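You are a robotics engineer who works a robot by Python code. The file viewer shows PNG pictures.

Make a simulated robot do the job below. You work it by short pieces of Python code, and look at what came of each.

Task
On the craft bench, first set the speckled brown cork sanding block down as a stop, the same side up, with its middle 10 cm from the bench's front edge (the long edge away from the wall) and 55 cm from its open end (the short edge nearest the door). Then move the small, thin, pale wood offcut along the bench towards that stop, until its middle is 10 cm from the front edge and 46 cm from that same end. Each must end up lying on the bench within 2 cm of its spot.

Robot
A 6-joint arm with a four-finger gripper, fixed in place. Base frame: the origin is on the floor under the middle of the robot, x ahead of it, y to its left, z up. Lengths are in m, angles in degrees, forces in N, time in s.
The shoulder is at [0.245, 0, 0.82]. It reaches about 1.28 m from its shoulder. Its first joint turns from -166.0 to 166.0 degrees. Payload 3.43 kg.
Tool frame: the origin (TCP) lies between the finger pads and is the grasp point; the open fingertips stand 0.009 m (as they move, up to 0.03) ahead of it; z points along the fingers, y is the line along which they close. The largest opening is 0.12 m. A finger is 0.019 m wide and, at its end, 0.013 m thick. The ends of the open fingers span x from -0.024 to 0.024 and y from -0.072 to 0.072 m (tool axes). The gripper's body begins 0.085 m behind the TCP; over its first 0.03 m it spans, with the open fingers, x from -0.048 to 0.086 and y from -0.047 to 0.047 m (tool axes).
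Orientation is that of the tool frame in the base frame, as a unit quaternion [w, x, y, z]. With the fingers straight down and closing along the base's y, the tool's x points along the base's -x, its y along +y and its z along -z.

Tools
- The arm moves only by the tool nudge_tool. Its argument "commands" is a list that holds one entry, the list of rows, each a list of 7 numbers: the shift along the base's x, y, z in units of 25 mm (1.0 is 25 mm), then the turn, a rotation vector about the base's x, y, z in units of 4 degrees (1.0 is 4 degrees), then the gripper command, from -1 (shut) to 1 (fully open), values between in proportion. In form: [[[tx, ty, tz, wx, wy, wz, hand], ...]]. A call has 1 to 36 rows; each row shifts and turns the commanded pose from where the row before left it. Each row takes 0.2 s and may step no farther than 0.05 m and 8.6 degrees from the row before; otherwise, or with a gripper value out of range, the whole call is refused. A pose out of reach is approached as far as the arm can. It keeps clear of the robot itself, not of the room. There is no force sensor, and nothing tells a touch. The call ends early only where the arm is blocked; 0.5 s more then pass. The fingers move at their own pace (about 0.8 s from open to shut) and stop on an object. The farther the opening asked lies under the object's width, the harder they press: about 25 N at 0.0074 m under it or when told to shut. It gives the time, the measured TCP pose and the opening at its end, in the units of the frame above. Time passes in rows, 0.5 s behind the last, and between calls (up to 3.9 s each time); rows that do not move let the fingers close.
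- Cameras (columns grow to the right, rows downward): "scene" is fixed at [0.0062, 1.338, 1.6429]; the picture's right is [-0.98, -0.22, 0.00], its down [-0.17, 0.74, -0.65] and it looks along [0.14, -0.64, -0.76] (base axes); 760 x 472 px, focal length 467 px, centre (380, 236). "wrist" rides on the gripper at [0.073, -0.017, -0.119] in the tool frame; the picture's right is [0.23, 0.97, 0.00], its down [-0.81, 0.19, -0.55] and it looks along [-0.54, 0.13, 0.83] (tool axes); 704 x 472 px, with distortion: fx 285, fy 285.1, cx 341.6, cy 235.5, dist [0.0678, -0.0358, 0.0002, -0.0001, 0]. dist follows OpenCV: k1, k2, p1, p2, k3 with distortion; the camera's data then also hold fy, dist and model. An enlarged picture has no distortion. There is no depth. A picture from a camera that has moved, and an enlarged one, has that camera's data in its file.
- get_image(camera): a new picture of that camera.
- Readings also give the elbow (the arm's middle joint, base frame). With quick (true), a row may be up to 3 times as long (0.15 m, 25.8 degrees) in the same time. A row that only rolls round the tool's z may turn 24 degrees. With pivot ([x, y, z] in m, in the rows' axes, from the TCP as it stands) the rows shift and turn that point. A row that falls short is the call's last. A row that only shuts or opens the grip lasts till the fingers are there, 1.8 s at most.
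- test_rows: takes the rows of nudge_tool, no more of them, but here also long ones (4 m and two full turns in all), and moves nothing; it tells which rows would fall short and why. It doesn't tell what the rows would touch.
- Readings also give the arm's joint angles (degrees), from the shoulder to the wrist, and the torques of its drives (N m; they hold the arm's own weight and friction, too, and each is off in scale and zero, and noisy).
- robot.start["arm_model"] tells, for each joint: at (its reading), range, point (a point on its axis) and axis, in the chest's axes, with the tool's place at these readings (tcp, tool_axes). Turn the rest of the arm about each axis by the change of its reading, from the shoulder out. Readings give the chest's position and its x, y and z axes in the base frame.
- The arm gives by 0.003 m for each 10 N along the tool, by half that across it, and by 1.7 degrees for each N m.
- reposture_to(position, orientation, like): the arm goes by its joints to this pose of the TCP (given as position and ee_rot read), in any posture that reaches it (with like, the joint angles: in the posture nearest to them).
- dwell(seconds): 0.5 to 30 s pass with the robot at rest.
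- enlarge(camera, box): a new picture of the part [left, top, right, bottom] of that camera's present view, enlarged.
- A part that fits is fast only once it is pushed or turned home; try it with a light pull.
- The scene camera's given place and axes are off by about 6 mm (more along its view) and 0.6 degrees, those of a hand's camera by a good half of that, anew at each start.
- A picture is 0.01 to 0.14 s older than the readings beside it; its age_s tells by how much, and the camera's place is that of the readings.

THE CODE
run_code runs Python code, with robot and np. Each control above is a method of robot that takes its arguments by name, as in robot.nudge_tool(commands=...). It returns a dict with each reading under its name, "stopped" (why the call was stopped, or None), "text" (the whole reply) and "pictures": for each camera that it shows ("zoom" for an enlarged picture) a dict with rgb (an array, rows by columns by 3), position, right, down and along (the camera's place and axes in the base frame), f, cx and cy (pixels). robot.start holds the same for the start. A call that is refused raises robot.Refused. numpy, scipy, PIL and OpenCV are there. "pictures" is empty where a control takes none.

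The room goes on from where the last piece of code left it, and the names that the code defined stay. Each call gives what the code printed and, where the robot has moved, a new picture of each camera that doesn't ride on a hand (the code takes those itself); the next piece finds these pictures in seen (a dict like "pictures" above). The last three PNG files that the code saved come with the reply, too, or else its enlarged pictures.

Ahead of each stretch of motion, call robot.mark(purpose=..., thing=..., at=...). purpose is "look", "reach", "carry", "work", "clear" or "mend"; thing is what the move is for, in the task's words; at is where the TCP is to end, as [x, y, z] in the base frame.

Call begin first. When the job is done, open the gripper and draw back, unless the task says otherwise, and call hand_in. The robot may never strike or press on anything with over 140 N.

Request:
begin()

```text
The code runs in /workdir/runs/start0.
clock: 0.0
position: [-0.2609, 0.5428, 1.1135]
ee_rot: [0.0, 0.0, 1.0, 0.0]
gripper_width: 0.1194
joint angles: [-134.0, 26.3, 0.0, 78.7, -0.5, 90.5, 134.0]
joint torques: [-1.55, -27.93, -0.36, -16.85, -0.09, 0.07, 0.01]
elbow: [0.0903, 0.1571, 1.2667]
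chest position: [0.2563, 0.0007, 0.8156]
chest axes: [[0.9999, -0.0001, -0.0131], [0.0001, 1.0, -0.0001], [0.0131, 0.0001, 0.9999]]
at 0 s; pictures: scene
```

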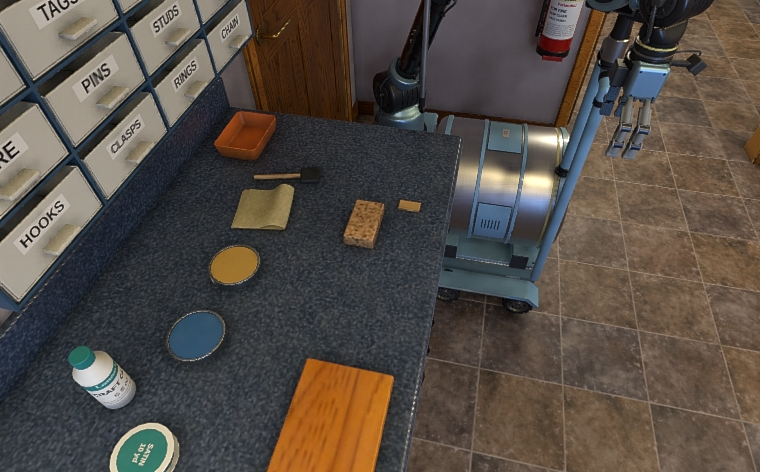

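```python
import json
from PIL import Image
for k,v in robot.start.items():
    if k!='pictures': print(k, v)
print({k:{a:b for a,b in v.items() if a!='rgb'} for k,v in robot.start['pictures'].items()})
r=robot.get_image(camera='wrist')
print(r['text'])
w=r['pictures']['wrist']
print({a:b for a,b in w.items() if a!='rgb'})
Image.fromarray(w['rgb']).save('w0.png')
z=robot.enlarge(camera='scene',box=[320,170,450,260])
Image.fromarray(z['pictures']['zoom']['rgb']).save('z0.png')
print({a:b for a,b in z['pictures']['zoom'].items() if a!='rgb'})
Image.fromarray(robot.start['pictures']['scene']['rgb']).resize((1520,944),Image.LANCZOS).save('s0.png')
```

```text
stopped None
text clock: 0.0
position: [-0.2609, 0.5428, 1.1135]
ee_rot: [0.0, 0.0, 1.0, 0.0]
gripper_width: 0.1194
joint angles: [-134.0, 26.3, 0.0, 78.7, -0.5, 90.5, 134.0]
joint torques: [-1.55, -27.93, -0.36, -16.85, -0.09, 0.07, 0.01]
elbow: [0.0903, 0.1571, 1.2667]
chest position: [0.2563, 0.0007, 0.8156]
chest axes: [[0.9999, -0.0001, -0.0131], [0.0001, 1.0, -0.0001], [0.0131, 0.0001, 0.9999]]
clock 0.0
position [-0.2609, 0.5428, 1.1135]
ee_rot [0.0, 0.0, 1.0, 0.0]
gripper_width 0.1194
joint angles [-134.0, 26.3, 0.0, 78.7, -0.5, 90.5, 134.0]
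joint torques [-1.55, -27.93, -0.36, -16.85, -0.09, 0.07, 0.01]
elbow [0.0903, 0.1571, 1.2667]
chest position [0.2563, 0.0007, 0.8156]
chest axes [[0.9999, -0.0001, -0.0131], [0.0001, 1.0, -0.0001], [0.0131, 0.0001, 0.9999]]
arm_model {'at': [-133.96, 26.26, 0.0, 78.73, -0.52, 90.46, 133.96], 'range': [[-164.0, 164.0], [-52.0, 84.0], [0.0, 0.0], [28.0, 167.0], [-164.0, 164.0], [-115.0, 115.0], [-172.0, 172.0]], 'point': [[-0.0086, 0.0, -0.1566], [-0.0107, -0.0001, 0.0034], [-0.0584, 0.0475, 0.1368], [-0.1696, 0.1586, 0.4481], [-0.4715, 0.4705, 0.5306], [-0.5409, 0.5424, 0.5297], [-0.5392, 0.5425, 0.4647]], 'axis': [[0.0131, 0.0001, -0.9999], [0.0, 0.0, 0.0], [0.0, 0.0, 0.0], [0.0, 0.0, 0.0], [-0.6941, 0.7198, -0.009], [-0.7196, -0.6941, -0.0185], [0.0251, 0.0006, -0.9997]], 'slides': [False, False, False, False, False, False, False], 'tcp': [-0.5348, 0.5426, 0.2867], 'tool_axes': [[-0.9997, 0.0, -0.0251], [0.0, 1.0, 0.0006], [0.0251, 0.0006, -0.9997]]}
{'scene': {'position': array([0.0062, 1.338 , 1.6429]), 'right': array([-0.9754, -0.2204,  0.    ]), 'down': array([-0.1666,  0.7375, -0.6545]), 'along': array([ 0.1442, -0.6384, -0.756 ]), 'f': 466.9, 'cx': 380.0, 'cy': 236.0, 'age_s': 0.06}, 'wrist': {'position': array([-0.3338,  0.526 ,  1.2337]), 'right': array([-0.2288,  0.9735,  0.0011]), 'down': array([0.8119, 0.1902, 0.5519]), 'along': array([ 0.537 ,  0.1272, -0.8339]), 'f': 285.0, 'cx': 341.6, 'cy': 235.5, 'fy': 285.1, 'dist': array([ 0.0678, -0.0358,  0.0002, -0.0001,  0.    ]), 'model': 'radial', 'age_s': 0.037}}
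taken
{'position': array([-0.3338,  0.526 ,  1.2337]), 'right': array([-0.2288,  0.9735,  0.0011]), 'down': array([0.8119, 0.1902, 0.5519]), 'along': array([ 0.537 ,  0.1272, -0.8339]), 'f': 285.0, 'cx': 341.6, 'cy': 235.5, 'fy': 285.1, 'dist': array([ 0.0678, -0.0358,  0.0002, -0.0001,  0.    ]), 'model': 'radial', 'age_s': 0.037}
{'position': array([0.0062, 1.338 , 1.6429]), 'right': array([-0.9754, -0.2204,  0.    ]), 'down': array([-0.1666,  0.7375, -0.6545]), 'along': array([ 0.1442, -0.6384, -0.756 ]), 'f': 2448.9, 'cx': 353.8, 'cy': 346.1, 'age_s': 0.06}
at 0 s; pictures: w0.png, z0.png, s0.png
```

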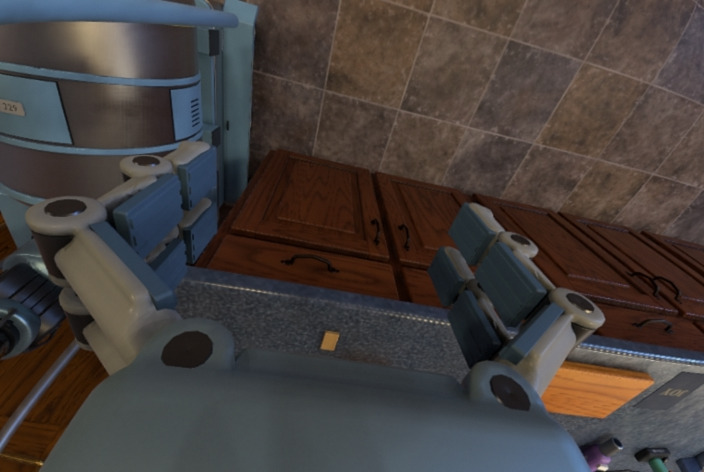

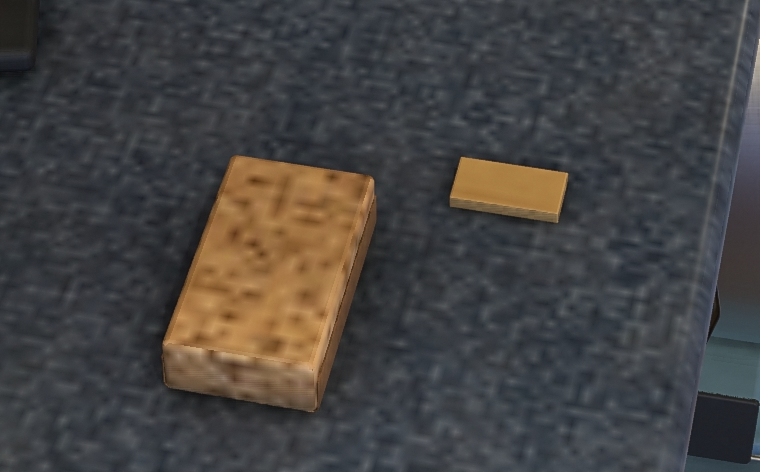

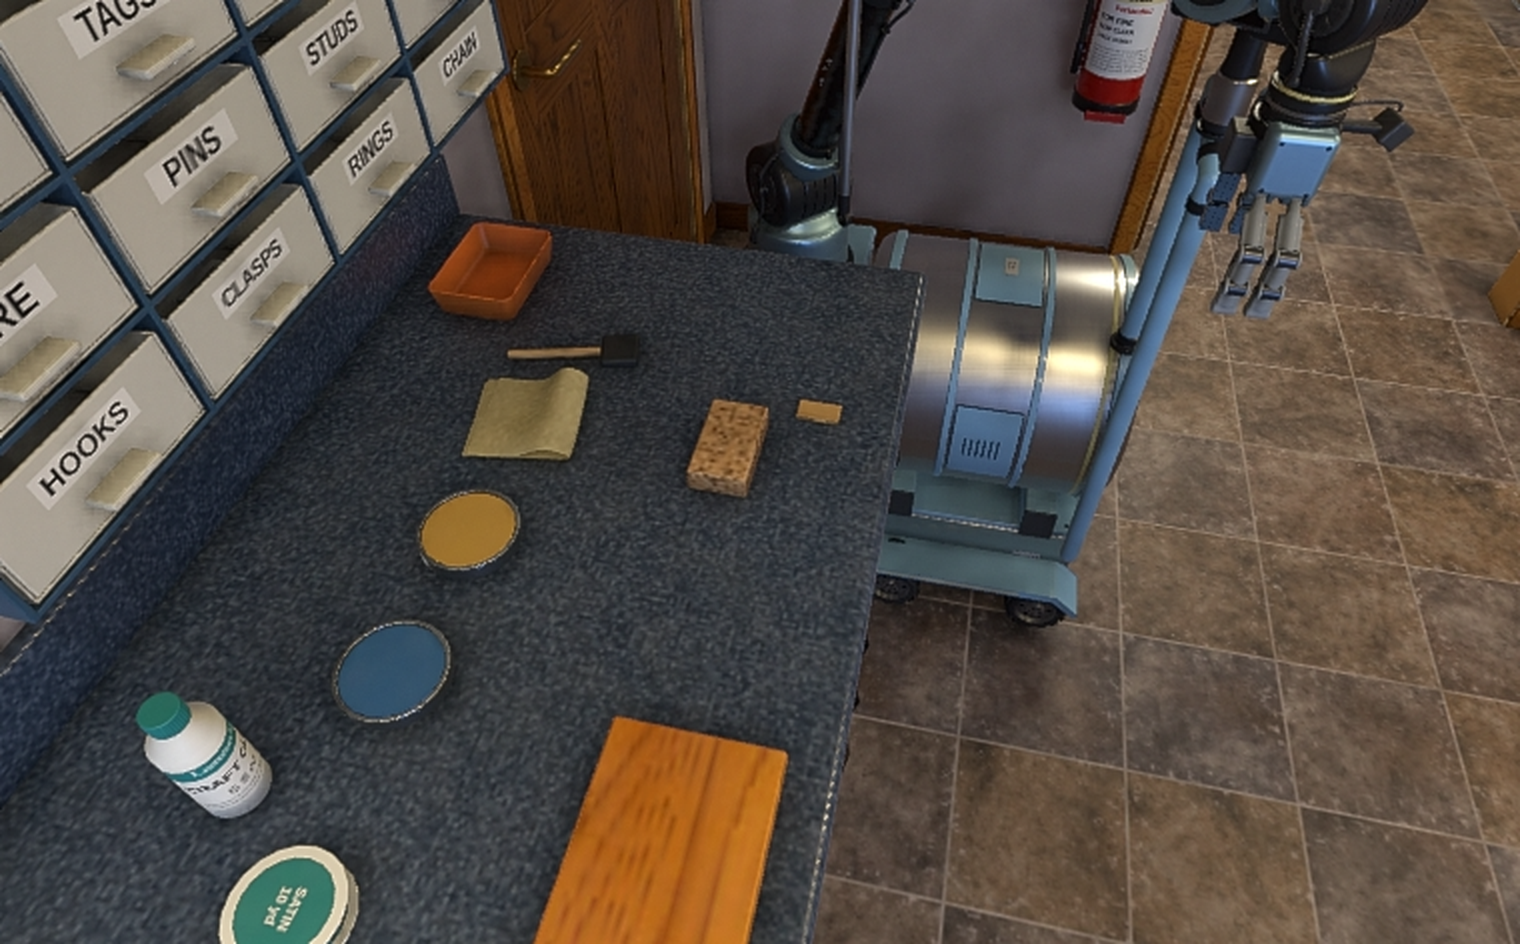

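```python
import cv2
def cam(p): return {a:b for a,b in p.items() if a!='rgb'}
def ray(c,u,v):
    x=(u-c['cx'])/c['f']; y=(v-c['cy'])/c.get('fy',c['f'])
    if 'dist' in c and c['dist'] is not None:
        K=np.array([[c['f'],0,c['cx']],[0,c['fy'],c['cy']],[0,0,1]])
        x,y=cv2.undistortPoints(np.array([[[u,v]]],float),K,np.array(c['dist']))[0,0]
    d=np.array(c['right'])*x+np.array(c['down'])*y+np.array(c['along'])
    return np.array(c['position']),d/np.linalg.norm(d)
def onz(c,u,v,z):
    o,d=ray(c,u,v); return o+d*(z-o[2])/d[2]
def tri(*rs):
    A=np.zeros((3,3));b=np.zeros(3)
    for o,d in rs:
        M=np.eye(3)-np.outer(d,d);A+=M;b+=M@o
    p=np.linalg.solve(A,b)
    return p,[np.linalg.norm(np.cross(p-o,d)) for o,d in rs]
def proj(c,p):
    q=np.array(p)-c['position']; x=q@c['right']/(q@c['along']); y=q@c['down']/(q@c['along'])
    if 'dist' in c and c['dist'] is not None:
        k1,k2,p1,p2,k3=c['dist']; r2=x*x+y*y; s=1+k1*r2+k2*r2*r2+k3*r2**3
        x,y=x*s+2*p1*x*y+p2*(r2+2*x*x), y*s+p1*(r2+2*y*y)+2*p2*x*y
    return np.array([c['cx']+c['f']*x, c['cy']+c.get('fy',c['f'])*y])
def zoom(camera,box,name):
    z=robot.enlarge(camera=camera,box=box)['pictures']['zoom']
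    Image.fromarray(z['rgb']).save(name); return z
Z0=z['pictures']['zoom']
W0=w
S0=robot.start['pictures']['scene']
Zw1=zoom('wrist',[270,290,390,370],'a.png')
Zw2=zoom('wrist',[150,230,270,310],'b.png')
Zs2=zoom('scene',[400,100,520,175],'c.png')
print(cam(Zw1),cam(Zw2),cam(Zs2))
```

```text
{'position': array([-0.3338,  0.526 ,  1.2337]), 'right': array([-0.2288,  0.9735,  0.0011]), 'down': array([0.8119, 0.1902, 0.5519]), 'along': array([ 0.537 ,  0.1272, -0.8339]), 'f': 1681.2, 'cx': 419.5, 'cy': -314.5, 'age_s': 0.037} {'position': array([-0.3338,  0.526 ,  1.2337]), 'right': array([-0.2288,  0.9735,  0.0011]), 'down': array([0.8119, 0.1902, 0.5519]), 'along': array([ 0.537 ,  0.1272, -0.8339]), 'f': 1701.0, 'cx': 1122.9, 'cy': 32.8, 'age_s': 0.037} {'position': array([0.0062, 1.338 , 1.6429]), 'right': array([-0.9754, -0.2204,  0.    ]), 'down': array([-0.1666,  0.7375, -0.6545]), 'along': array([ 0.1442, -0.6384, -0.756 ]), 'f': 2938.6, 'cx': -123.5, 'cy': 855.9, 'age_s': 0.06}
at 0 s; pictures: a.png, b.png, c.png
```

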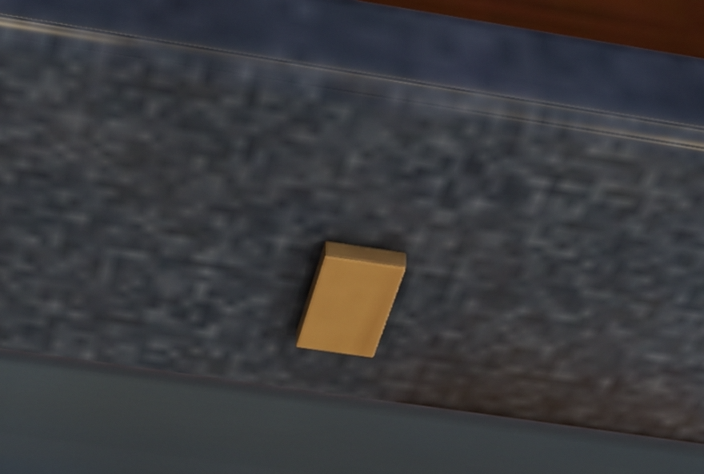

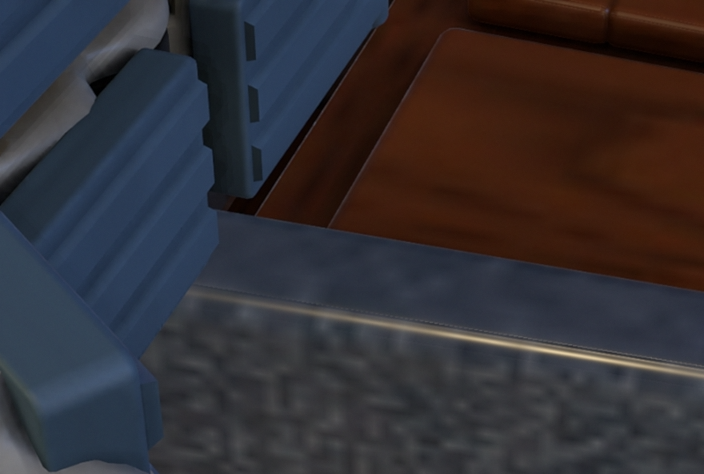

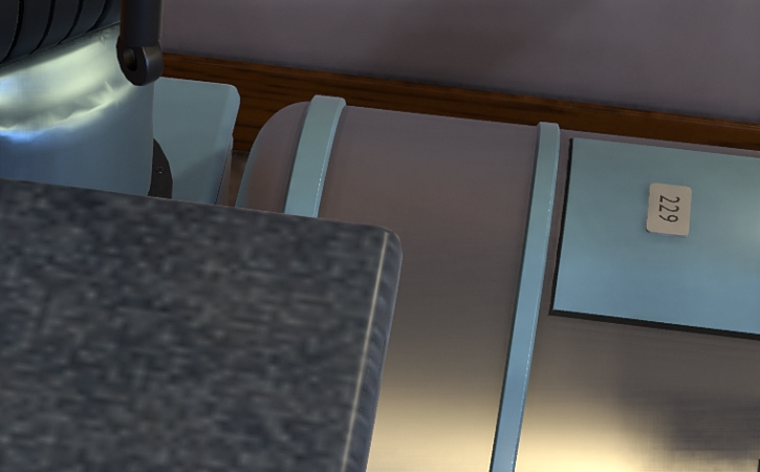

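```python
pairs=[((461,157),(297,347)),((568,173),(325,256)),((559,214),(405,267)),((450,198),(374,357)),((558,222),(406,252))]
for a,b in pairs:
    print(tri(ray(Z0,*a),ray(Zw1,*b)))
Za=zoom('scene',[400,330,480,380],'a.png')
Zb=zoom('scene',[215,90,335,165],'b.png')
Zc=zoom('wrist',[530,340,680,440],'c.png')
```

```text
(array([0.12764882, 0.59707217, 0.90484355]), [np.float64(0.002817059424215341), np.float64(0.0028170594242150795)])
(array([0.08148915, 0.59684176, 0.9052247 ]), [np.float64(0.0029345921657300722), np.float64(0.002934592165730206)])
(array([0.08125683, 0.62146706, 0.90505188]), [np.float64(0.002938677747540241), np.float64(0.0029386777475402933)])
(array([0.12755386, 0.62191877, 0.90456085]), [np.float64(0.0028232592019256895), np.float64(0.0028232592019257325)])
(array([0.08121905, 0.62153583, 0.8999009 ]), [np.float64(0.002642851253449031), np.float64(0.0026428512534490763)])
at 0 s; pictures: a.png, b.png, c.png
```

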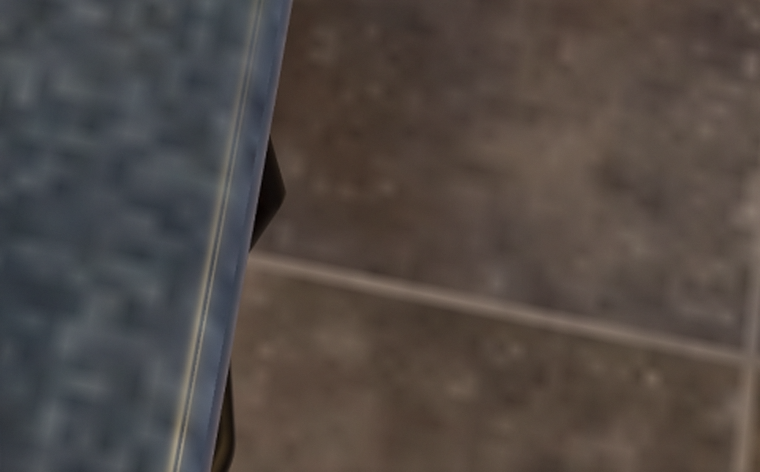

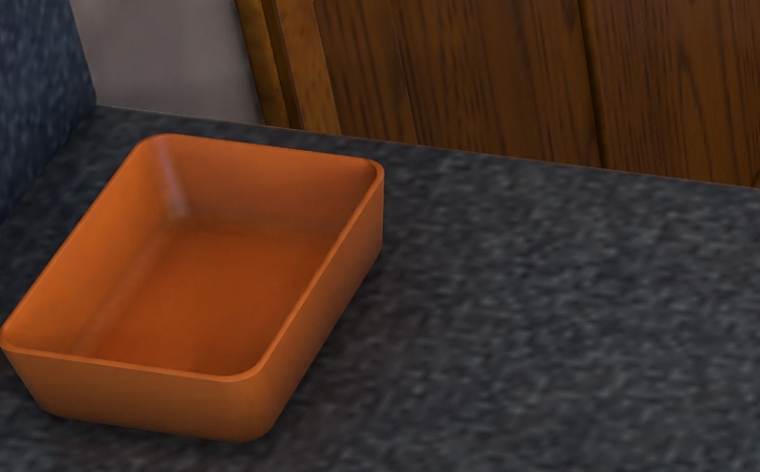

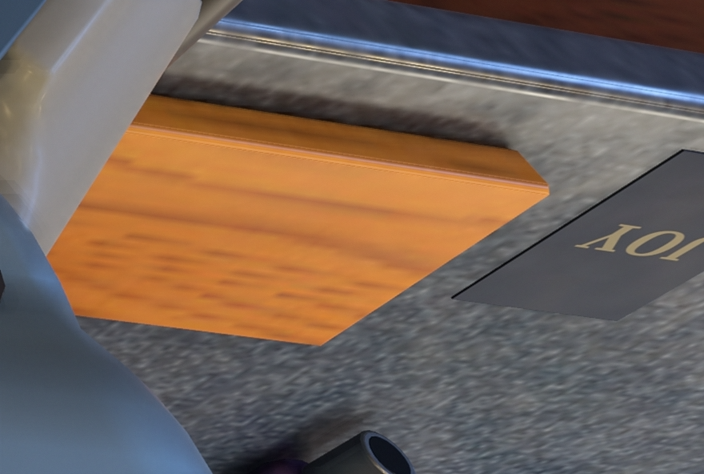

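```python
H=0.90
print('end edge')
for c,uv in [(Zb,(97,105)),(Zb,(420,146)),(Zb,(755,187)),(Zs2,(2,179)),(Zs2,(200,204)),(Zs2,(380,227))]:
    print(onz(c,*uv,H))
print('front edge silhouettes')
for c,uv in [(Zs2,(402,255)),(Zs2,(367,470)),(Za,(293,2)),(Za,(211,470)),(Z0,(759,45)),(Z0,(686,470))]:
    print(onz(c,*uv,H), onz(c,*uv,H-0.008))
print('highlight')
for c,uv in [(Zs2,(386,235)),(Zs2,(346,470)),(Za,(257,2)),(Za,(174,470)),(Z0,(747,2))]:
    print(onz(c,*uv,H))
print('wrist')
for c,uv in [(Zw1,(2,20)),(Zw1,(702,140)),(Zw2,(200,290)),(Zw2,(700,372)),(Zc,(210,35)),(Zc,(700,110))]:
    print(onz(c,*uv,H))
print('wrist lower edge')
for c,uv in [(Zw1,(370,2)),(Zw1,(702,58)),(Zw2,(220,212)),(Zw2,(700,292)),(Zc,(400,2)),(Zc,(700,52))]:
    print(onz(c,*uv,H-0.03),onz(c,*uv,H-0.04))
print('cork')
for uv in [(165,387),(316,412)]: print(onz(Z0,*uv,H))
for h in (0.025,0.03):
  for uv in [(232,155),(375,176),(317,368),(163,343)]: print(h,onz(Z0,*uv,H+h))
Zk=zoom('scene',[325,190,405,255],'a.png')
```

```text
end edge
[0.65715105 0.34032619 0.9       ]
[0.50760066 0.33819833 0.9       ]
[0.35766621 0.3350085  0.9       ]
[0.17917151 0.33431938 0.9       ]
[0.09593622 0.33303819 0.9       ]
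[0.02155367 0.33207536 0.9       ]
front edge silhouettes
[0.01078483 0.34857889 0.9       ] [0.0108342 0.3379242 0.892    ]
[0.00982331 0.48202447 0.9       ] [0.00986233 0.4728068  0.892     ]
[0.00996497 0.90838394 0.9       ] [0.01000552 0.90375758 0.892     ]
[0.01004623 1.00349224 0.9       ] [0.01008765 0.99989005 0.892     ]
[0.00982067 0.49610347 0.9       ] [0.00985966 0.48703741 0.892     ]
[0.00945297 0.74396847 0.9       ] [0.009488   0.73757157 0.892     ]
highlight
[0.01856873 0.33685043 0.9       ]
[0.01755162 0.48377074 0.9       ]
[0.01662907 0.90988975 0.9       ]
[0.01639838 1.00492756 0.9       ]
[0.01850335 0.46825353 0.9       ]
wrist
[0.01417843 0.49066102 0.9       ]
[0.01624672 0.69282292 0.9       ]
[0.01449803 0.36061503 0.9       ]
[0.01449408 0.4905608  0.9       ]
[0.0198072  1.05184711 0.9       ]
[0.01681003 1.29799509 0.9       ]
wrist lower edge
[0.01323582 0.59292964 0.87      ] [0.02277763 0.59476988 0.86      ]
[0.01303621 0.69619828 0.87      ] [0.02257254 0.70087791 0.86      ]
[0.01474021 0.35289611 0.87      ] [0.02432339 0.34813658 0.86      ]
[0.0141546  0.48437396 0.87      ] [0.02372167 0.48322944 0.86      ]
[0.01175336 1.1661578  0.87      ] [0.02125441 1.18375906 0.86      ]
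[0.01105455 1.32810796 0.87      ] [0.02053639 1.35016207 0.86      ]
cork
[0.21602935 0.74799447 0.9       ]
[0.15482806 0.74726983 0.9       ]
0.025 [0.21569983 0.64040412 0.925     ]
0.025 [0.15505437 0.63930091 0.925     ]
0.025 [0.15448872 0.74576648 0.925     ]
0.025 [0.2157286  0.74654513 0.925     ]
0.03 [0.21424071 0.6452627  0.93      ]
0.03 [0.15401764 0.64416718 0.93      ]
0.03 [0.15345592 0.74989125 0.93      ]
0.03 [0.21426929 0.75066447 0.93      ]
at 0 s; pictures: a.png
```

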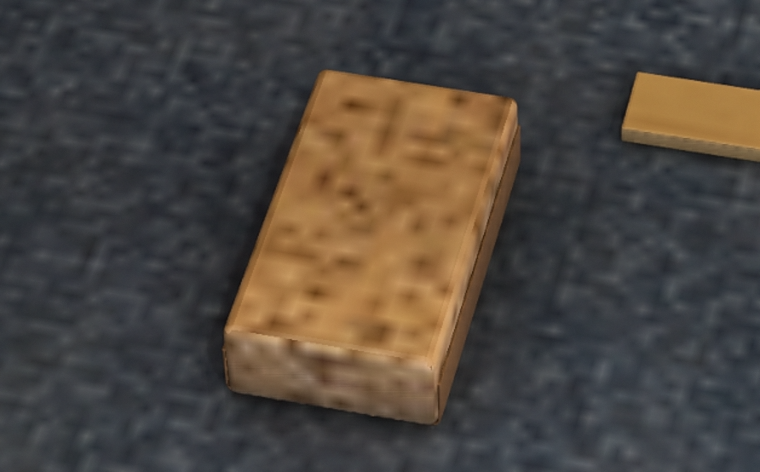

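```python
from scipy.spatial.transform import Rotation as Rot
def R_of(q): return Rot.from_quat([q[1],q[2],q[3],q[0]])
Rdown=R_of([0,0,1,0])
def Ryaw(a): return Rot.from_euler('z',a,degrees=True)*Rdown
def g_of(w): return float(np.clip(w/0.06-1,-1,1))
def ease(n):
    t=np.arange(n+1)/n
    # smooth ramp up / cruise / ramp down
    v=np.minimum(1,np.minimum((t[:-1]+t[1:])/2,1-(t[:-1]+t[1:])/2)/0.3)
    v=np.sin(v*np.pi/2)
    s=np.concatenate([[0],np.cumsum(v)]); return s/s[-1]
def rows_from(ps,Rs,gs):
    rows=[]
    for i in range(1,len(ps)):
        d=(np.array(ps[i])-ps[i-1])/0.025
        w=(Rs[i]*Rs[i-1].inv()).as_rotvec(degrees=True)/4
        rows.append([*map(float,d),*map(float,w),float(gs[i])])
    return rows
def bez(P,s):
    P=[np.array(p,float) for p in P]
    while len(P)>1: P=[a*(1-s)+b*s for a,b in zip(P[:-1],P[1:])]
    return P[0]
def path(P,R0,R1,g0,g1,n):
    u=np.linspace(0,1,400); pts=np.array([bez(P,x) for x in u])
    L=np.concatenate([[0],np.cumsum(np.linalg.norm(np.diff(pts,axis=0),axis=1))])
    ss=ease(n); rv=(R1*R0.inv()).as_rotvec()
    ps=[bez(P,np.interp(s*L[-1],L,u)) for s in ss]
    Rs=[Rot.from_rotvec(rv*s)*R0 for s in ss]
    gs=[g1]*len(ss)
    return rows_from(ps,Rs,gs)
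def chk(rows):
    a=np.array(rows); print(len(a),'rows; max step',np.linalg.norm(a[:,:3],axis=1).max()*0.025,'max turn',np.linalg.norm(a[:,3:6],axis=1).max()*4)
p0=np.array(robot.start['position'])
hov=np.array([0.185,0.695,1.01])
rows=path([p0,[0.12,0.675,1.11],hov],Rdown,Ryaw(90),1,g_of(0.095),15)
chk(rows)
print(robot.test_rows(commands=[rows])['text'])
Zf1=zoom('wrist',[100,120,250,290],'a.png')
Zf2=zoom('wrist',[400,180,560,350],'b.png')
Zf3=zoom('scene',[570,60,700,170],'c.png')
```

```text
15 rows; max step 0.042048262973956065 max turn 7.6538614414675745
every row is in reach
at 0 s; pictures: scene, a.png, b.png, c.png
```

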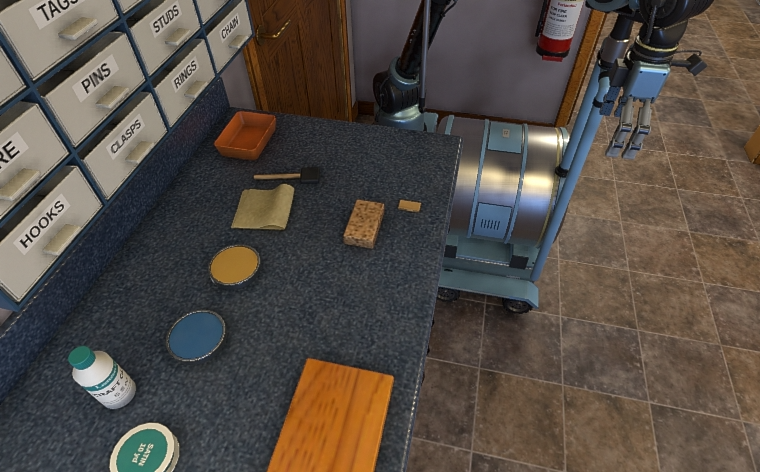

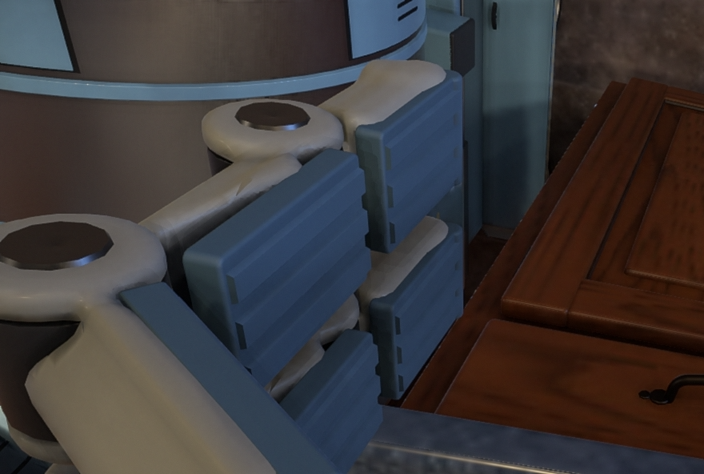

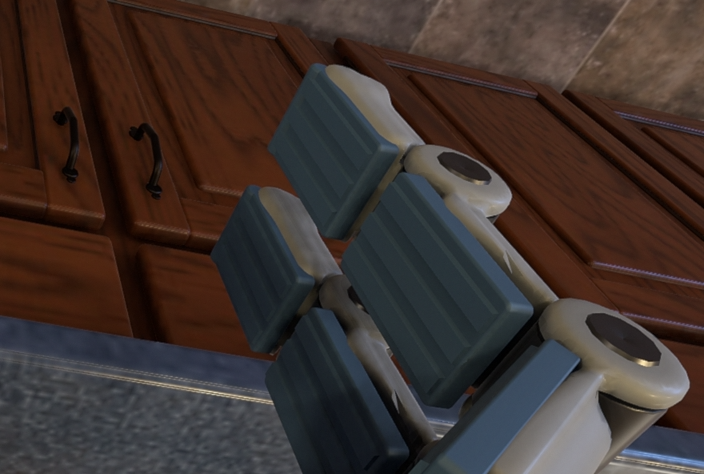

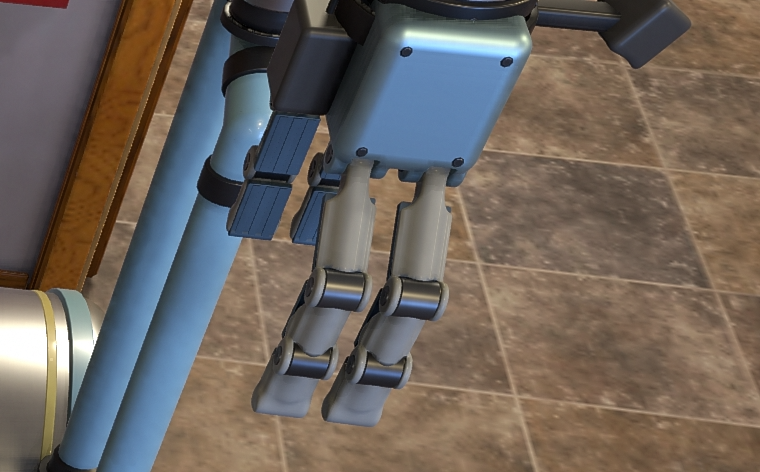

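```python
def to_tool(st,p): return R_of(st['ee_rot']).inv().apply(np.array(p)-np.array(st['position']))
def ray_tool(st,c,u,v):
    o,d=ray(c,u,v); Ri=R_of(st['ee_rot']).inv()
    return Ri.apply(o-np.array(st['position'])),Ri.apply(d)
def on_tool(st,c,u,v,ax,val):
    o,d=ray_tool(st,c,u,v); return o+d*(val-o[ax])/d[ax]
st0=robot.start
for uv in [(460,72),(463,180),(460,227),(463,315)]: print(on_tool(st0,Zf1,*uv,1,-0.0597))
for uv in [(312,65),(268,147),(247,186),(210,255)]: print(on_tool(st0,Zf2,*uv,1,0.0597))
robot.mark(purpose='reach',thing='cork sanding block',at=[0.185,0.695,0.93])
st1=robot.nudge_tool(commands=[rows])
print(st1['text'])
W1=robot.get_image(camera='wrist')['pictures']['wrist']
Image.fromarray(W1['rgb']).resize((1408,944),Image.LANCZOS).save('a.png')
print(cam(W1))
```

```text
[ 0.02643909 -0.0597      0.00099562]
[ 0.00809407 -0.0597      0.00208475]
[ 8.72586384e-05 -5.97000000e-02  6.18387444e-04]
[-0.01874566 -0.0597      0.00184687]
[0.02154169 0.0597     0.01180962]
[0.00286572 0.0597     0.01216261]
[-0.00698505  0.0597      0.01237359]
[-0.0261457   0.0597      0.01272855]
clock: 4.2
position: [0.1853, 0.6944, 1.0098]
ee_rot: [0.002, 0.707, -0.707, -0.001]
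gripper_width: 0.095
joint angles: [-96.2, 18.6, 0.0, 94.8, -0.5, 90.2, 6.2]
joint torques: [-1.61, -25.0, 0.01, -16.6, -0.04, 0.05, 0.13]
elbow: [0.225, 0.1582, 1.2928]
joints allow a turn about the tool's z of: [160.0, -170.0]
chest position: [0.256, 0.0007, 0.8156]
chest axes: [[0.9999, -0.0001, -0.0132], [0.0001, 1.0, -0.0001], [0.0132, 0.0001, 0.9999]]
{'position': array([0.2022, 0.6212, 1.1309]), 'right': array([-0.9736, -0.2282,  0.0058]), 'down': array([-0.1873,  0.8132,  0.551 ]), 'along': array([-0.1305,  0.5353, -0.8345]), 'f': 285.0, 'cx': 341.6, 'cy': 235.5, 'fy': 285.1, 'dist': array([ 0.0678, -0.0358,  0.0002, -0.0001,  0.    ]), 'model': 'radial', 'age_s': 0.034}
at 4 s; pictures: scene, a.png
```

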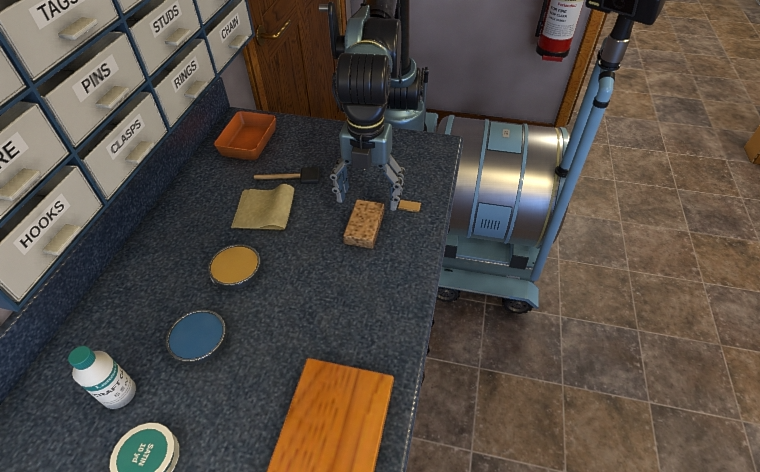

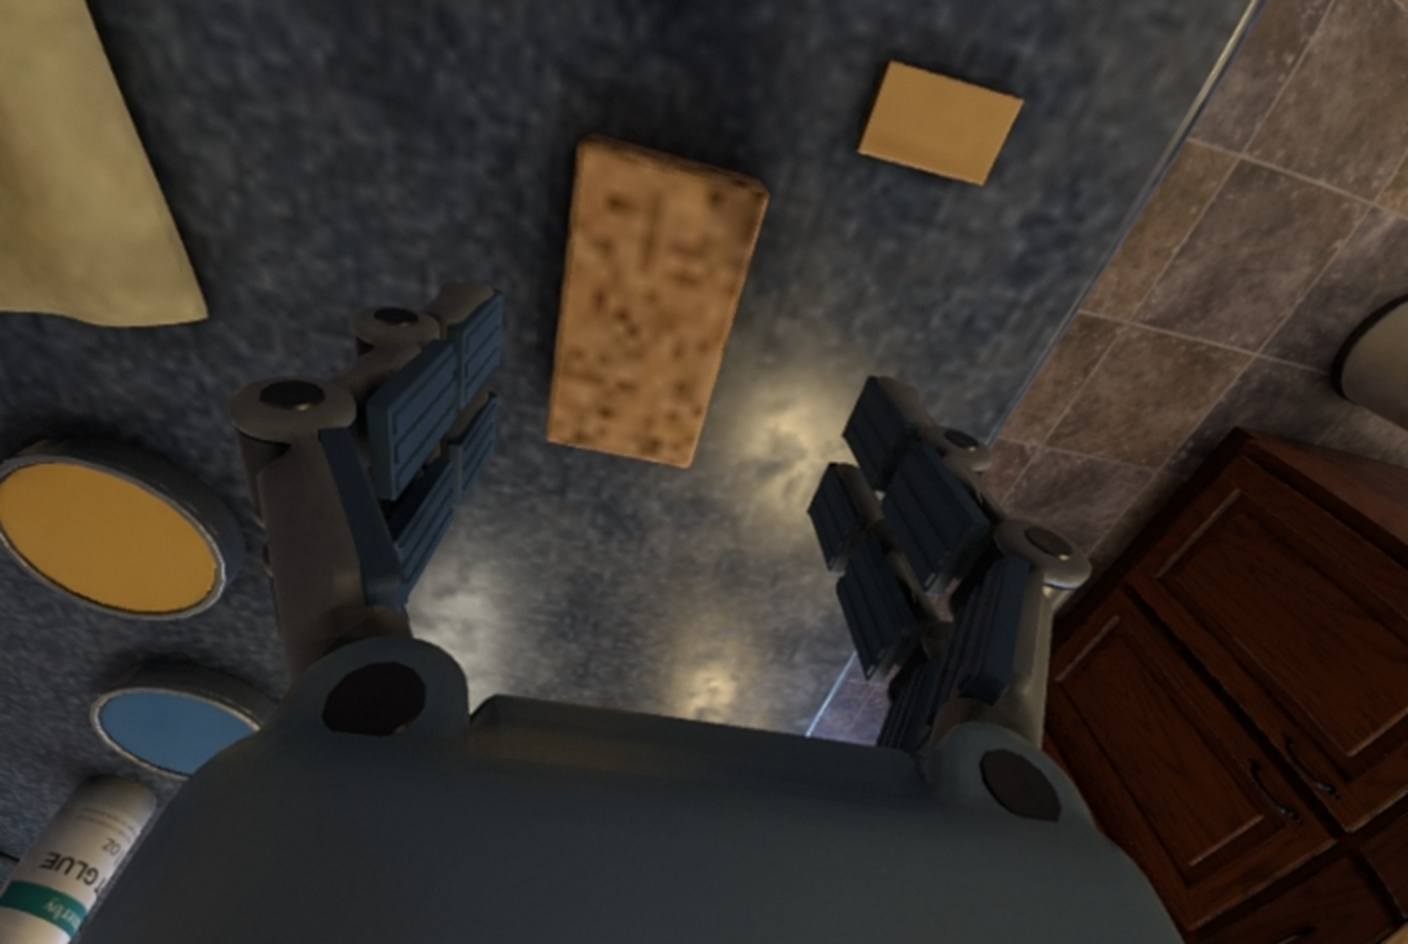

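```python
Z1o=zoom('wrist',[410,10,530,110],'a.png')
Z1k=zoom('wrist',[230,55,430,245],'b.png')
Z1s=zoom('scene',[320,150,430,225],'c.png')
```

```text
at 4 s; pictures: a.png, b.png, c.png
```

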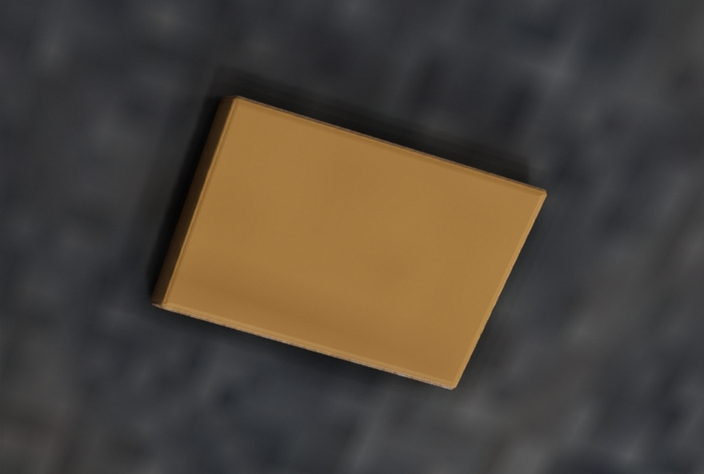

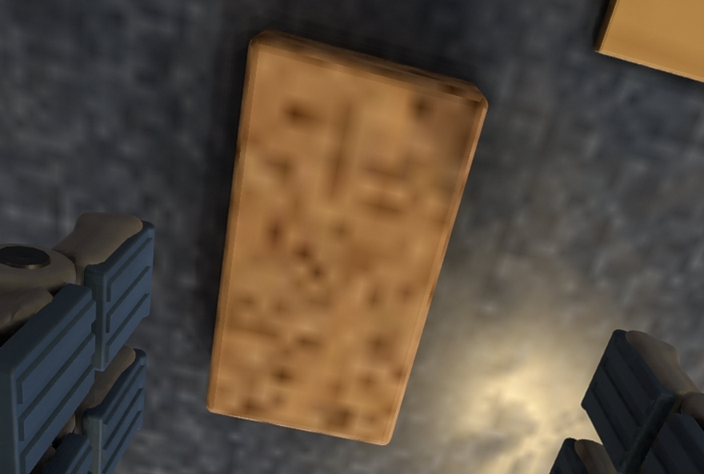

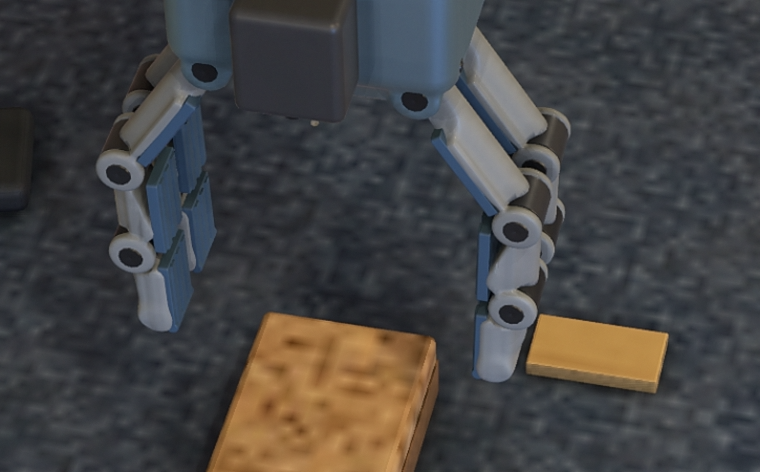

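```python
Z1f1=zoom('wrist',[190,130,290,250],'a.png')
Z1f2=zoom('wrist',[380,175,480,295],'b.png')
Z1e=zoom('wrist',[480,0,680,220],'c.png')
```

```text
at 4 s; pictures: a.png, b.png, c.png
```

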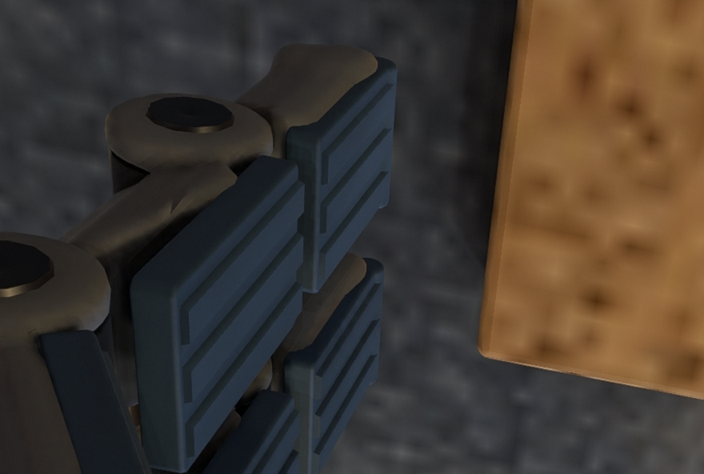

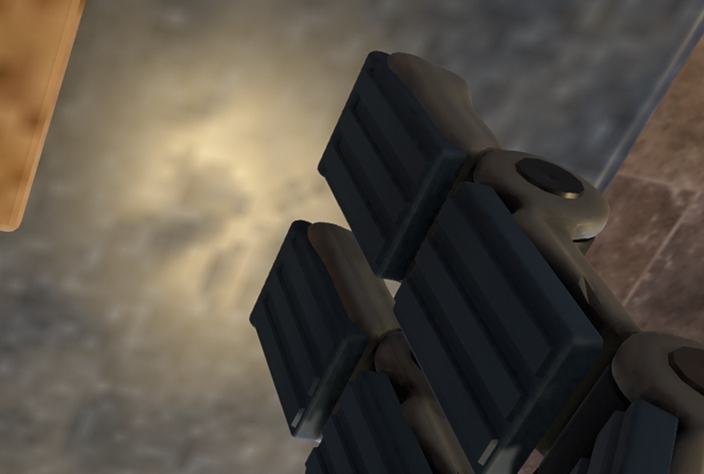

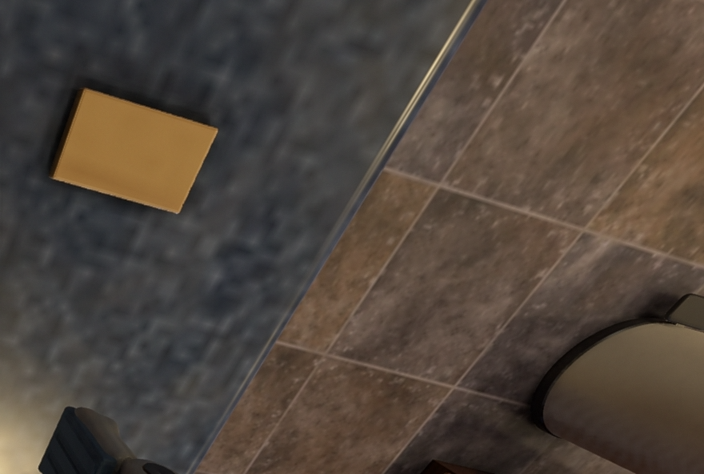

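```python
from scipy.optimize import least_squares
def camfix(c,st,P,vi=None):
    c2=dict(cam(c)); 
    if st is None:
        dR=Rot.from_rotvec(P['sr']); dt=P['st']
    else:
        Rt=R_of(st['ee_rot']); dR=Rot.from_rotvec(Rt.apply(P['wr'])); dt=Rt.apply(P['wt'])
        if vi is not None and 'pr%d'%vi in P:
            nR=Rot.from_rotvec(P['pr%d'%vi]); off=np.array(c['position'])+dt-np.array(st['position'])
            dt=dt+nR.apply(off)-off+P['pt%d'%vi]; dR=nR*dR
    for k in('right','down','along'): c2[k]=dR.apply(np.array(c[k]))
    c2['position']=np.array(c['position'])+dt
    return c2
ST={0:st0,1:st1}
def tool2base(vi,P,p):
    st=ST[vi]; return np.array(st['position'])+P['pt%d'%vi]+Rot.from_rotvec(P['pr%d'%vi]).apply(R_of(st['ee_rot']).apply(p))
init={'wt':np.zeros(3),'wr':np.zeros(3),'st':np.zeros(3),'sr':np.zeros(3),'H':np.array([0.9]),
 'off':np.array([0.104,0.609,0.0,0.046,0.025,0.005]),
 'cork':np.array([0.185,0.695,0.0,0.062,0.107,0.028]),
 'k1':np.array([0.165,0.65]),'k2':np.array([0.2,0.655]),'k3':np.array([0.19,0.73]),'k4':np.array([0.19,0.69]),
 'jd0':np.array([0.025,0.068,-0.02]),'jm0':np.array([0.025,0.068,-0.05]),'jd1':np.array([0.025,0.056,-0.01]),'jm1':np.array([0.025,0.056,-0.04]),'jb':np.array([0.025,0.03,-0.08]),
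 'tip0':np.array([0.009]),'tip1':np.array([0.018]),'padx':np.array([0.0235,0.0])}
prior={'wt':0.003,'wr':np.radians(0.3),'st':0.006,'sr':np.radians(0.5)}
for i in ST:
    init['pt%d'%i]=np.zeros(3);init['pr%d'%i]=np.zeros(3);prior['pt%d'%i]=0.0005;prior['pr%d'%i]=np.radians(0.1)
def box(name,sx,sy,top):
    def f(P):
        x,y,a,lx,ly,lz=P[name]; c,s=np.cos(a),np.sin(a)
        return np.array([x+c*sx*lx/2-s*sy*ly/2,y+s*sx*lx/2+c*sy*ly/2,P['H'][0]+top*lz])
    return f
def spot(n): return lambda P: np.array([*P[n],P['H'][0]+P['cork'][5]])
def pin(vi,n,sx,sy): return lambda P: tool2base(vi,P,P[n]*[sx,sy,1])
def tip(vi,x,sy): return lambda P: tool2base(vi,P,[x*P['padx'][0]/0.024,sy*(ST[vi]['gripper_width']/2+P['padx'][1]),P['tip%d'%vi][0]])
OBS=[]
def ob(c,vi,uv,fn,s=1.5): OBS.append((cam(c),vi,np.array(uv,float),fn,s))
A,B,C,D=[(1,-1),(-1,-1),(-1,1),(1,1)]
for c,vi,L in [(Z0,None,[(A,1,(461,157)),(B,1,(568,173)),(C,1,(559,214)),(D,1,(450,198)),(C,0,(558,222)),(D,0,(450,206))]),
   (Zw1,0,[(A,1,(297,347)),(B,1,(325,256)),(C,1,(405,267)),(D,1,(374,357)),(B,0,(327,241)),(C,0,(406,252))]),
   (Z1o,1,[(A,1,(235,95)),(B,1,(548,191)),(C,1,(456,390)),(D,1,(162,307)),(A,0,(223,97)),(D,0,(150,303))]),
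   (Z1s,None,[(A,1,(538,315)),(B,1,(669,334)),(C,1,(657,381)),(D,1,(527,362)),(C,0,(656,392)),(D,0,(527,373))])]:
    for s,t,uv in L: ob(c,vi,uv,box('off',*s,t))
for c,vi,L in [(Zk,None,[(A,1,(321,69)),(B,1,(518,99)),(C,1,(438,368)),(D,1,(223,332)),(C,0,(438,427)),(D,0,(226,390))]),
   (Z1k,1,[(A,1,(249,39)),(B,1,(490,100)),(C,1,(389,446)),(D,1,(206,411))])]:
    for s,t,uv in L: ob(c,vi,uv,box('cork',*s,t),3)
for n,a,b in [('k1',(422,104),(459,99)),('k2',(298,113),(353,104)),('k3',(283,375),(316,292)),('k4',(303,252),(350,194))]:
    ob(Z1k,1,a,spot(n),2);ob(Zk,None,b,spot(n),2)
ob(Z1f1,1,(189,113),pin(1,'jd1',1,-1),2);ob(Z1f2,1,(549,177),pin(1,'jd1',1,1),2);ob(Z1s,None,(131,257),pin(1,'jd1',-1,-1));ob(Z1s,None,(511,314),pin(1,'jd1',-1,1))
ob(W1,1,(145.3,197.3),pin(1,'jm1',1,-1),.7);ob(W1,1,(523.3,270.3),pin(1,'jm1',1,1),.7);ob(Z1s,None,(118,174),pin(1,'jm1',-1,-1));ob(Z1s,None,(515,231),pin(1,'jm1',-1,1))
ob(W1,1,(186.8,348.8),pin(1,'jb',1,-1),1);ob(W1,1,(509.8,392.3),pin(1,'jb',1,1),1);ob(Z1s,None,(204,71),pin(1,'jb',-1,-1));ob(Z1s,None,(414,101),pin(1,'jb',-1,1))
ob(Zf1,0,(272,115),pin(0,'jd0',1,-1),2);ob(Zf2,0,(464,167),pin(0,'jd0',1,1),2);ob(Zf1,0,(55,245),pin(0,'jm0',1,-1),2);ob(Zf2,0,(623,338),pin(0,'jm0',1,1),2)
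for x,a,b in zip([0.024,0.005,-0.005,-0.024],[(462,72),(463,180),(461,227),(463,315)],[(311,63),(267,147),(246,185),(209,255)]):
    ob(Zf1,0,a,tip(0,x,-1),4);ob(Zf2,0,b,tip(0,x,1),4)
for x,a,b in zip([0.024,0.005,-0.005,-0.024],[(397,61),(390,203),(383,261),(378,381)],[(370,50),(317,168),(293,220),(249,320)]):
    ob(Z1f1,1,a,tip(1,x,-1),5);ob(Z1f2,1,b,tip(1,x,1),5)
ob(Z1s,None,(176,333),tip(1,-0.024,-1),3);ob(Z1s,None,(216,233),tip(1,0.024,-1),3);ob(Z1s,None,(473,378),tip(1,-0.024,1),3)
ob(Zf3,None,(227,235),tip(0,-0.024,-1),3);ob(Zf3,None,(273,240),tip(0,-0.005,-1),3);ob(Zf3,None,(291,241),tip(0,0.005,-1),3)
EXTRA=[lambda P:[(P['jd0'][0]-P['jd1'][0])/1e-4,(P['jm0'][0]-P['jm1'][0])/1e-4,(P['tip0'][0]-0.009)/0.001]]
def solve():
    keys=list(init); sz=[len(init[k]) for k in keys]; ix=np.cumsum([0]+sz)
    un=lambda x:{k:x[ix[i]:ix[i+1]] for i,k in enumerate(keys)}
    def res(x):
        P=un(x); r=[]
        for c,vi,uv,fn,s in OBS: r+=list((proj(camfix(c,None if vi is None else ST[vi],P,vi),fn(P))-uv)/s)
        for k,s in prior.items(): r+=list(P[k]/s)
        for e in EXTRA: r+=list(e(P))
        return np.array(r)
    o=least_squares(res,np.concatenate([init[k] for k in keys]),x_scale=0.001,loss='soft_l1')
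    cov=np.linalg.pinv(o.jac.T@o.jac)
    return un(o.x),un(np.sqrt(np.diag(cov))),res(o.x)
P,SD,rr=solve()
np.set_printoptions(precision=4,suppress=True,linewidth=160)
for k in P: print(k,P[k],SD[k])
print(np.round(rr[:2*len(OBS)],1))
```

```text
wt [0.0007 0.0011 0.0008] [0.0006 0.0003 0.0012]
wr [-0.0055 -0.0059 -0.0031] [0.0017 0.0027 0.0013]
st [0.0036 0.0111 0.0009] [0.0033 0.0027 0.0031]
sr [-0.006  -0.0087 -0.001 ] [0.0036 0.0025 0.0028]
H [0.8998] [0.0014]
off [0.1129 0.613  0.0028 0.0466 0.0253 0.0052] [0.0006 0.0006 0.0034 0.0002 0.0002 0.0003]
cork [0.1958 0.6961 0.0017 0.0616 0.1081 0.0278] [0.0007 0.0007 0.0055 0.0006 0.0008 0.0006]
k1 [0.1821 0.6464] [0.0007 0.0007]
k2 [0.2125 0.6557] [0.0007 0.0008]
k3 [0.2043 0.7312] [0.0007 0.0008]
k4 [0.2047 0.6913] [0.0007 0.0007]
jd0 [ 0.0248  0.072  -0.022 ] [0.0006 0.0006 0.0014]
jm0 [ 0.0246  0.073  -0.0556] [0.0006 0.0006 0.0013]
jd1 [ 0.0249  0.06   -0.0106] [0.0006 0.0004 0.0014]
jm1 [ 0.0246  0.061  -0.0443] [0.0006 0.0004 0.0013]
jb [ 0.0252  0.0308 -0.0894] [0.0008 0.0003 0.0012]
tip0 [0.0089] [0.0009]
tip1 [0.0204] [0.0012]
padx [0.0236 0.0002] [0.0003 0.0003]
pt0 [ 0.0001 -0.0001  0.0002] [0.0005 0.0005 0.0005]
pr0 [ 0.0001 -0.0004 -0.0001] [0.0017 0.0017 0.0016]
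pt1 [-0.0001  0.     -0.0002] [0.0005 0.0005 0.0005]
pr1 [ 0.0002 -0.0001 -0.    ] [0.0017 0.0016 0.0016]
[ 0.1 -0.4  0.1 -0.4 -0.3 -0.2 -0.1 -0.5 -0.1  0.3 -0.2 -0.1 -0.4 -0.3  0.3 -0.4  0.9  0.1 -0.2  0.1 -0.6  0.1  0.2  0.6 -0.1  0.9  0.5  0.  -0.2 -0.9 -1.1
 -0.2  0.1  0.2  0.7  0.   1.5 -0.9 -0.2 -0.8  0.1  0.9 -0.1  0.4  0.2  0.5 -0.3 -0.  -0.7 -0.5  0.1 -0.4 -0.7 -1.   0.  -0.7 -0.1  0.5  1.1  1.2  0.  -0.2
  0.2  0.7  0.4  0.2 -0.3  0.  -0.2 -0.1  0.3  0.3 -0.3 -0.3  0.3  0.8 -0.2 -0.5  0.2  0.6  0.2  0.1 -0.2 -0.1 -0.7  0.4 -0.9 -0.4 -0.6  0.2 -0.2 -0.2  0.1
  0.  -0.3  0.7 -0.1  0.1  0.5  0.3 -0.3  0.1 -0.1 -0.2  0.3  0.4 -0.2 -0.4  0.8 -0.1  1.5  0.   0.7 -0.2  1.5  0.1  0.2  0.   0.6 -0.4 -0.  -0.4  0.4 -0.2
  0.5  0.4  0.3  0.4  0.1 -0.3  0.3  0.3 -0.5  0.1 -0.6 -0.3 -0.9 -0.7 -0.5 -0.5 -0.3  0.8 -0.7  0.2 -0.7 -0.6 -0.6 -0.4  0.3 -0.4 -0.  -0.2 -0.5 -0.5  0.4
  0.1 -0.8  0.   0.7  0.6]
at 4 s; pictures: none, as the robot has not moved
```

```python
H=P['H'][0]
S=lambda c:camfix(c,None,P)
Wc=lambda c,vi:camfix(c,ST[vi],P,vi)
print('end edge')
for c,uv in [(Zb,(97,105)),(Zb,(420,146)),(Zb,(755,187)),(Zs2,(2,179)),(Zs2,(200,204)),(Zs2,(380,227))]:
    print(onz(S(c),*uv,H))
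print('front edge silhouettes')
for c,uv in [(Zs2,(402,255)),(Zs2,(367,470)),(Za,(293,2)),(Za,(211,470)),(Z0,(759,45)),(Z0,(686,470))]:
    print(onz(S(c),*uv,H-0.005))
for uv in [(485,2),(385,168),(277,342),(196,470)]: print(onz(Wc(Z1e,1),*uv,H-0.002),onz(Wc(Z1e,1),*uv,H-0.005))
for c,uv in [(Zw1,(370,2)),(Zw1,(702,58)),(Zw2,(220,212)),(Zw2,(700,292)),(Zc,(400,2)),(Zc,(700,52))]:
    print(onz(Wc(c,0),*uv,H-0.03))
def tipz(w): return -0.0894+np.sqrt(0.0542**2-(w/2+0.0134-0.0308)**2)+0.0646
print([ (w,round(tipz(w),4)) for w in (0.12,0.095,0.08,0.07,0.062,0.046,0.03,0)])
```

```text
end edge
[0.6776 0.3288 0.8998]
[0.5245 0.3286 0.8998]
[0.3716 0.3273 0.8998]
[0.1903 0.3289 0.8998]
[0.106  0.3287 0.8998]
[0.0308 0.3287 0.8998]
front edge silhouettes
[0.02   0.3389 0.8948]
[0.0191 0.4755 0.8948]
[0.0197 0.9099 0.8948]
[0.0199 1.0064 0.8948]
[0.0191 0.4899 0.8948]
[0.019  0.7427 0.8948]
[0.0252 0.552  0.8978] [0.0229 0.5512 0.8948]
[0.0241 0.5967 0.8978] [0.0219 0.5964 0.8948]
[0.0239 0.659  0.8978] [0.0217 0.6595 0.8948]
[0.0245 0.7198 0.8978] [0.0222 0.7211 0.8948]
[0.0166 0.5974 0.8698]
[0.0167 0.7016 0.8698]
[0.0176 0.3567 0.8698]
[0.0173 0.4883 0.8698]
[0.0165 1.1797 0.8698]
[0.0162 1.3461 0.8698]
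[(0.12, np.float64(0.0087)), (0.095, np.float64(0.0203)), (0.08, np.float64(0.0245)), (0.07, np.float64(0.0265)), (0.062, np.float64(0.0277)), (0.046, np.float64(0.0291)), (0.03, np.float64(0.0293)), (0, np.float64(0.0265))]
at 4 s; pictures: none, as the robot has not moved
```

```python
print('board',onz(S(S0),307,358,H+0.02),onz(S(S0),394,375,H+0.02))
def cur(st): return np.array(st['position']),R_of(st['ee_rot'])
cmd=hov.copy()
gp=np.array([0.1958,0.696,0.933])
R90=Ryaw(90)
rows=path([cmd,[gp[0],gp[1],0.985],gp],R90,R90,0,g_of(0.095),5)
rows+=[[0,0,0,0,0,0,g_of(0.095)],[0,0,0,0,0,0,g_of(0.052)]]
chk(rows)
robot.mark(purpose='reach',thing='cork sanding block',at=gp.tolist())
st2=robot.nudge_tool(commands=[rows]); cmd=gp.copy()
print(st2['text'])
W2=robot.get_image(camera='wrist')['pictures']['wrist']
Image.fromarray(W2['rgb']).resize((1408,944),Image.LANCZOS).save('a.png')
Z2s=zoom('scene',[315,175,435,260],'b.png')
```

```text
board [0.2145 1.0217 0.9198] [0.0657 1.0197 0.9198]
7 rows; max step 0.01955715626096935 max turn 0.0
clock: 6.2
position: [0.1938, 0.6949, 0.932]
ee_rot: [0.002, 0.707, -0.707, -0.001]
gripper_width: 0.0619
joint angles: [-95.4, 20.0, 0.0, 104.3, -0.5, 90.1, 5.4]
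joint torques: [-0.4, -25.05, -0.13, -14.99, 0.17, 0.06, 0.04]
elbow: [0.2279, 0.1682, 1.2873]
joints allow a turn about the tool's z of: [160.0, -170.0]
chest position: [0.256, 0.0006, 0.8156]
chest axes: [[0.9999, 0.0, -0.0132], [0.0, 1.0, 0.0], [0.0132, 0.0, 0.9999]]
at 6 s; pictures: scene, a.png, b.png
```

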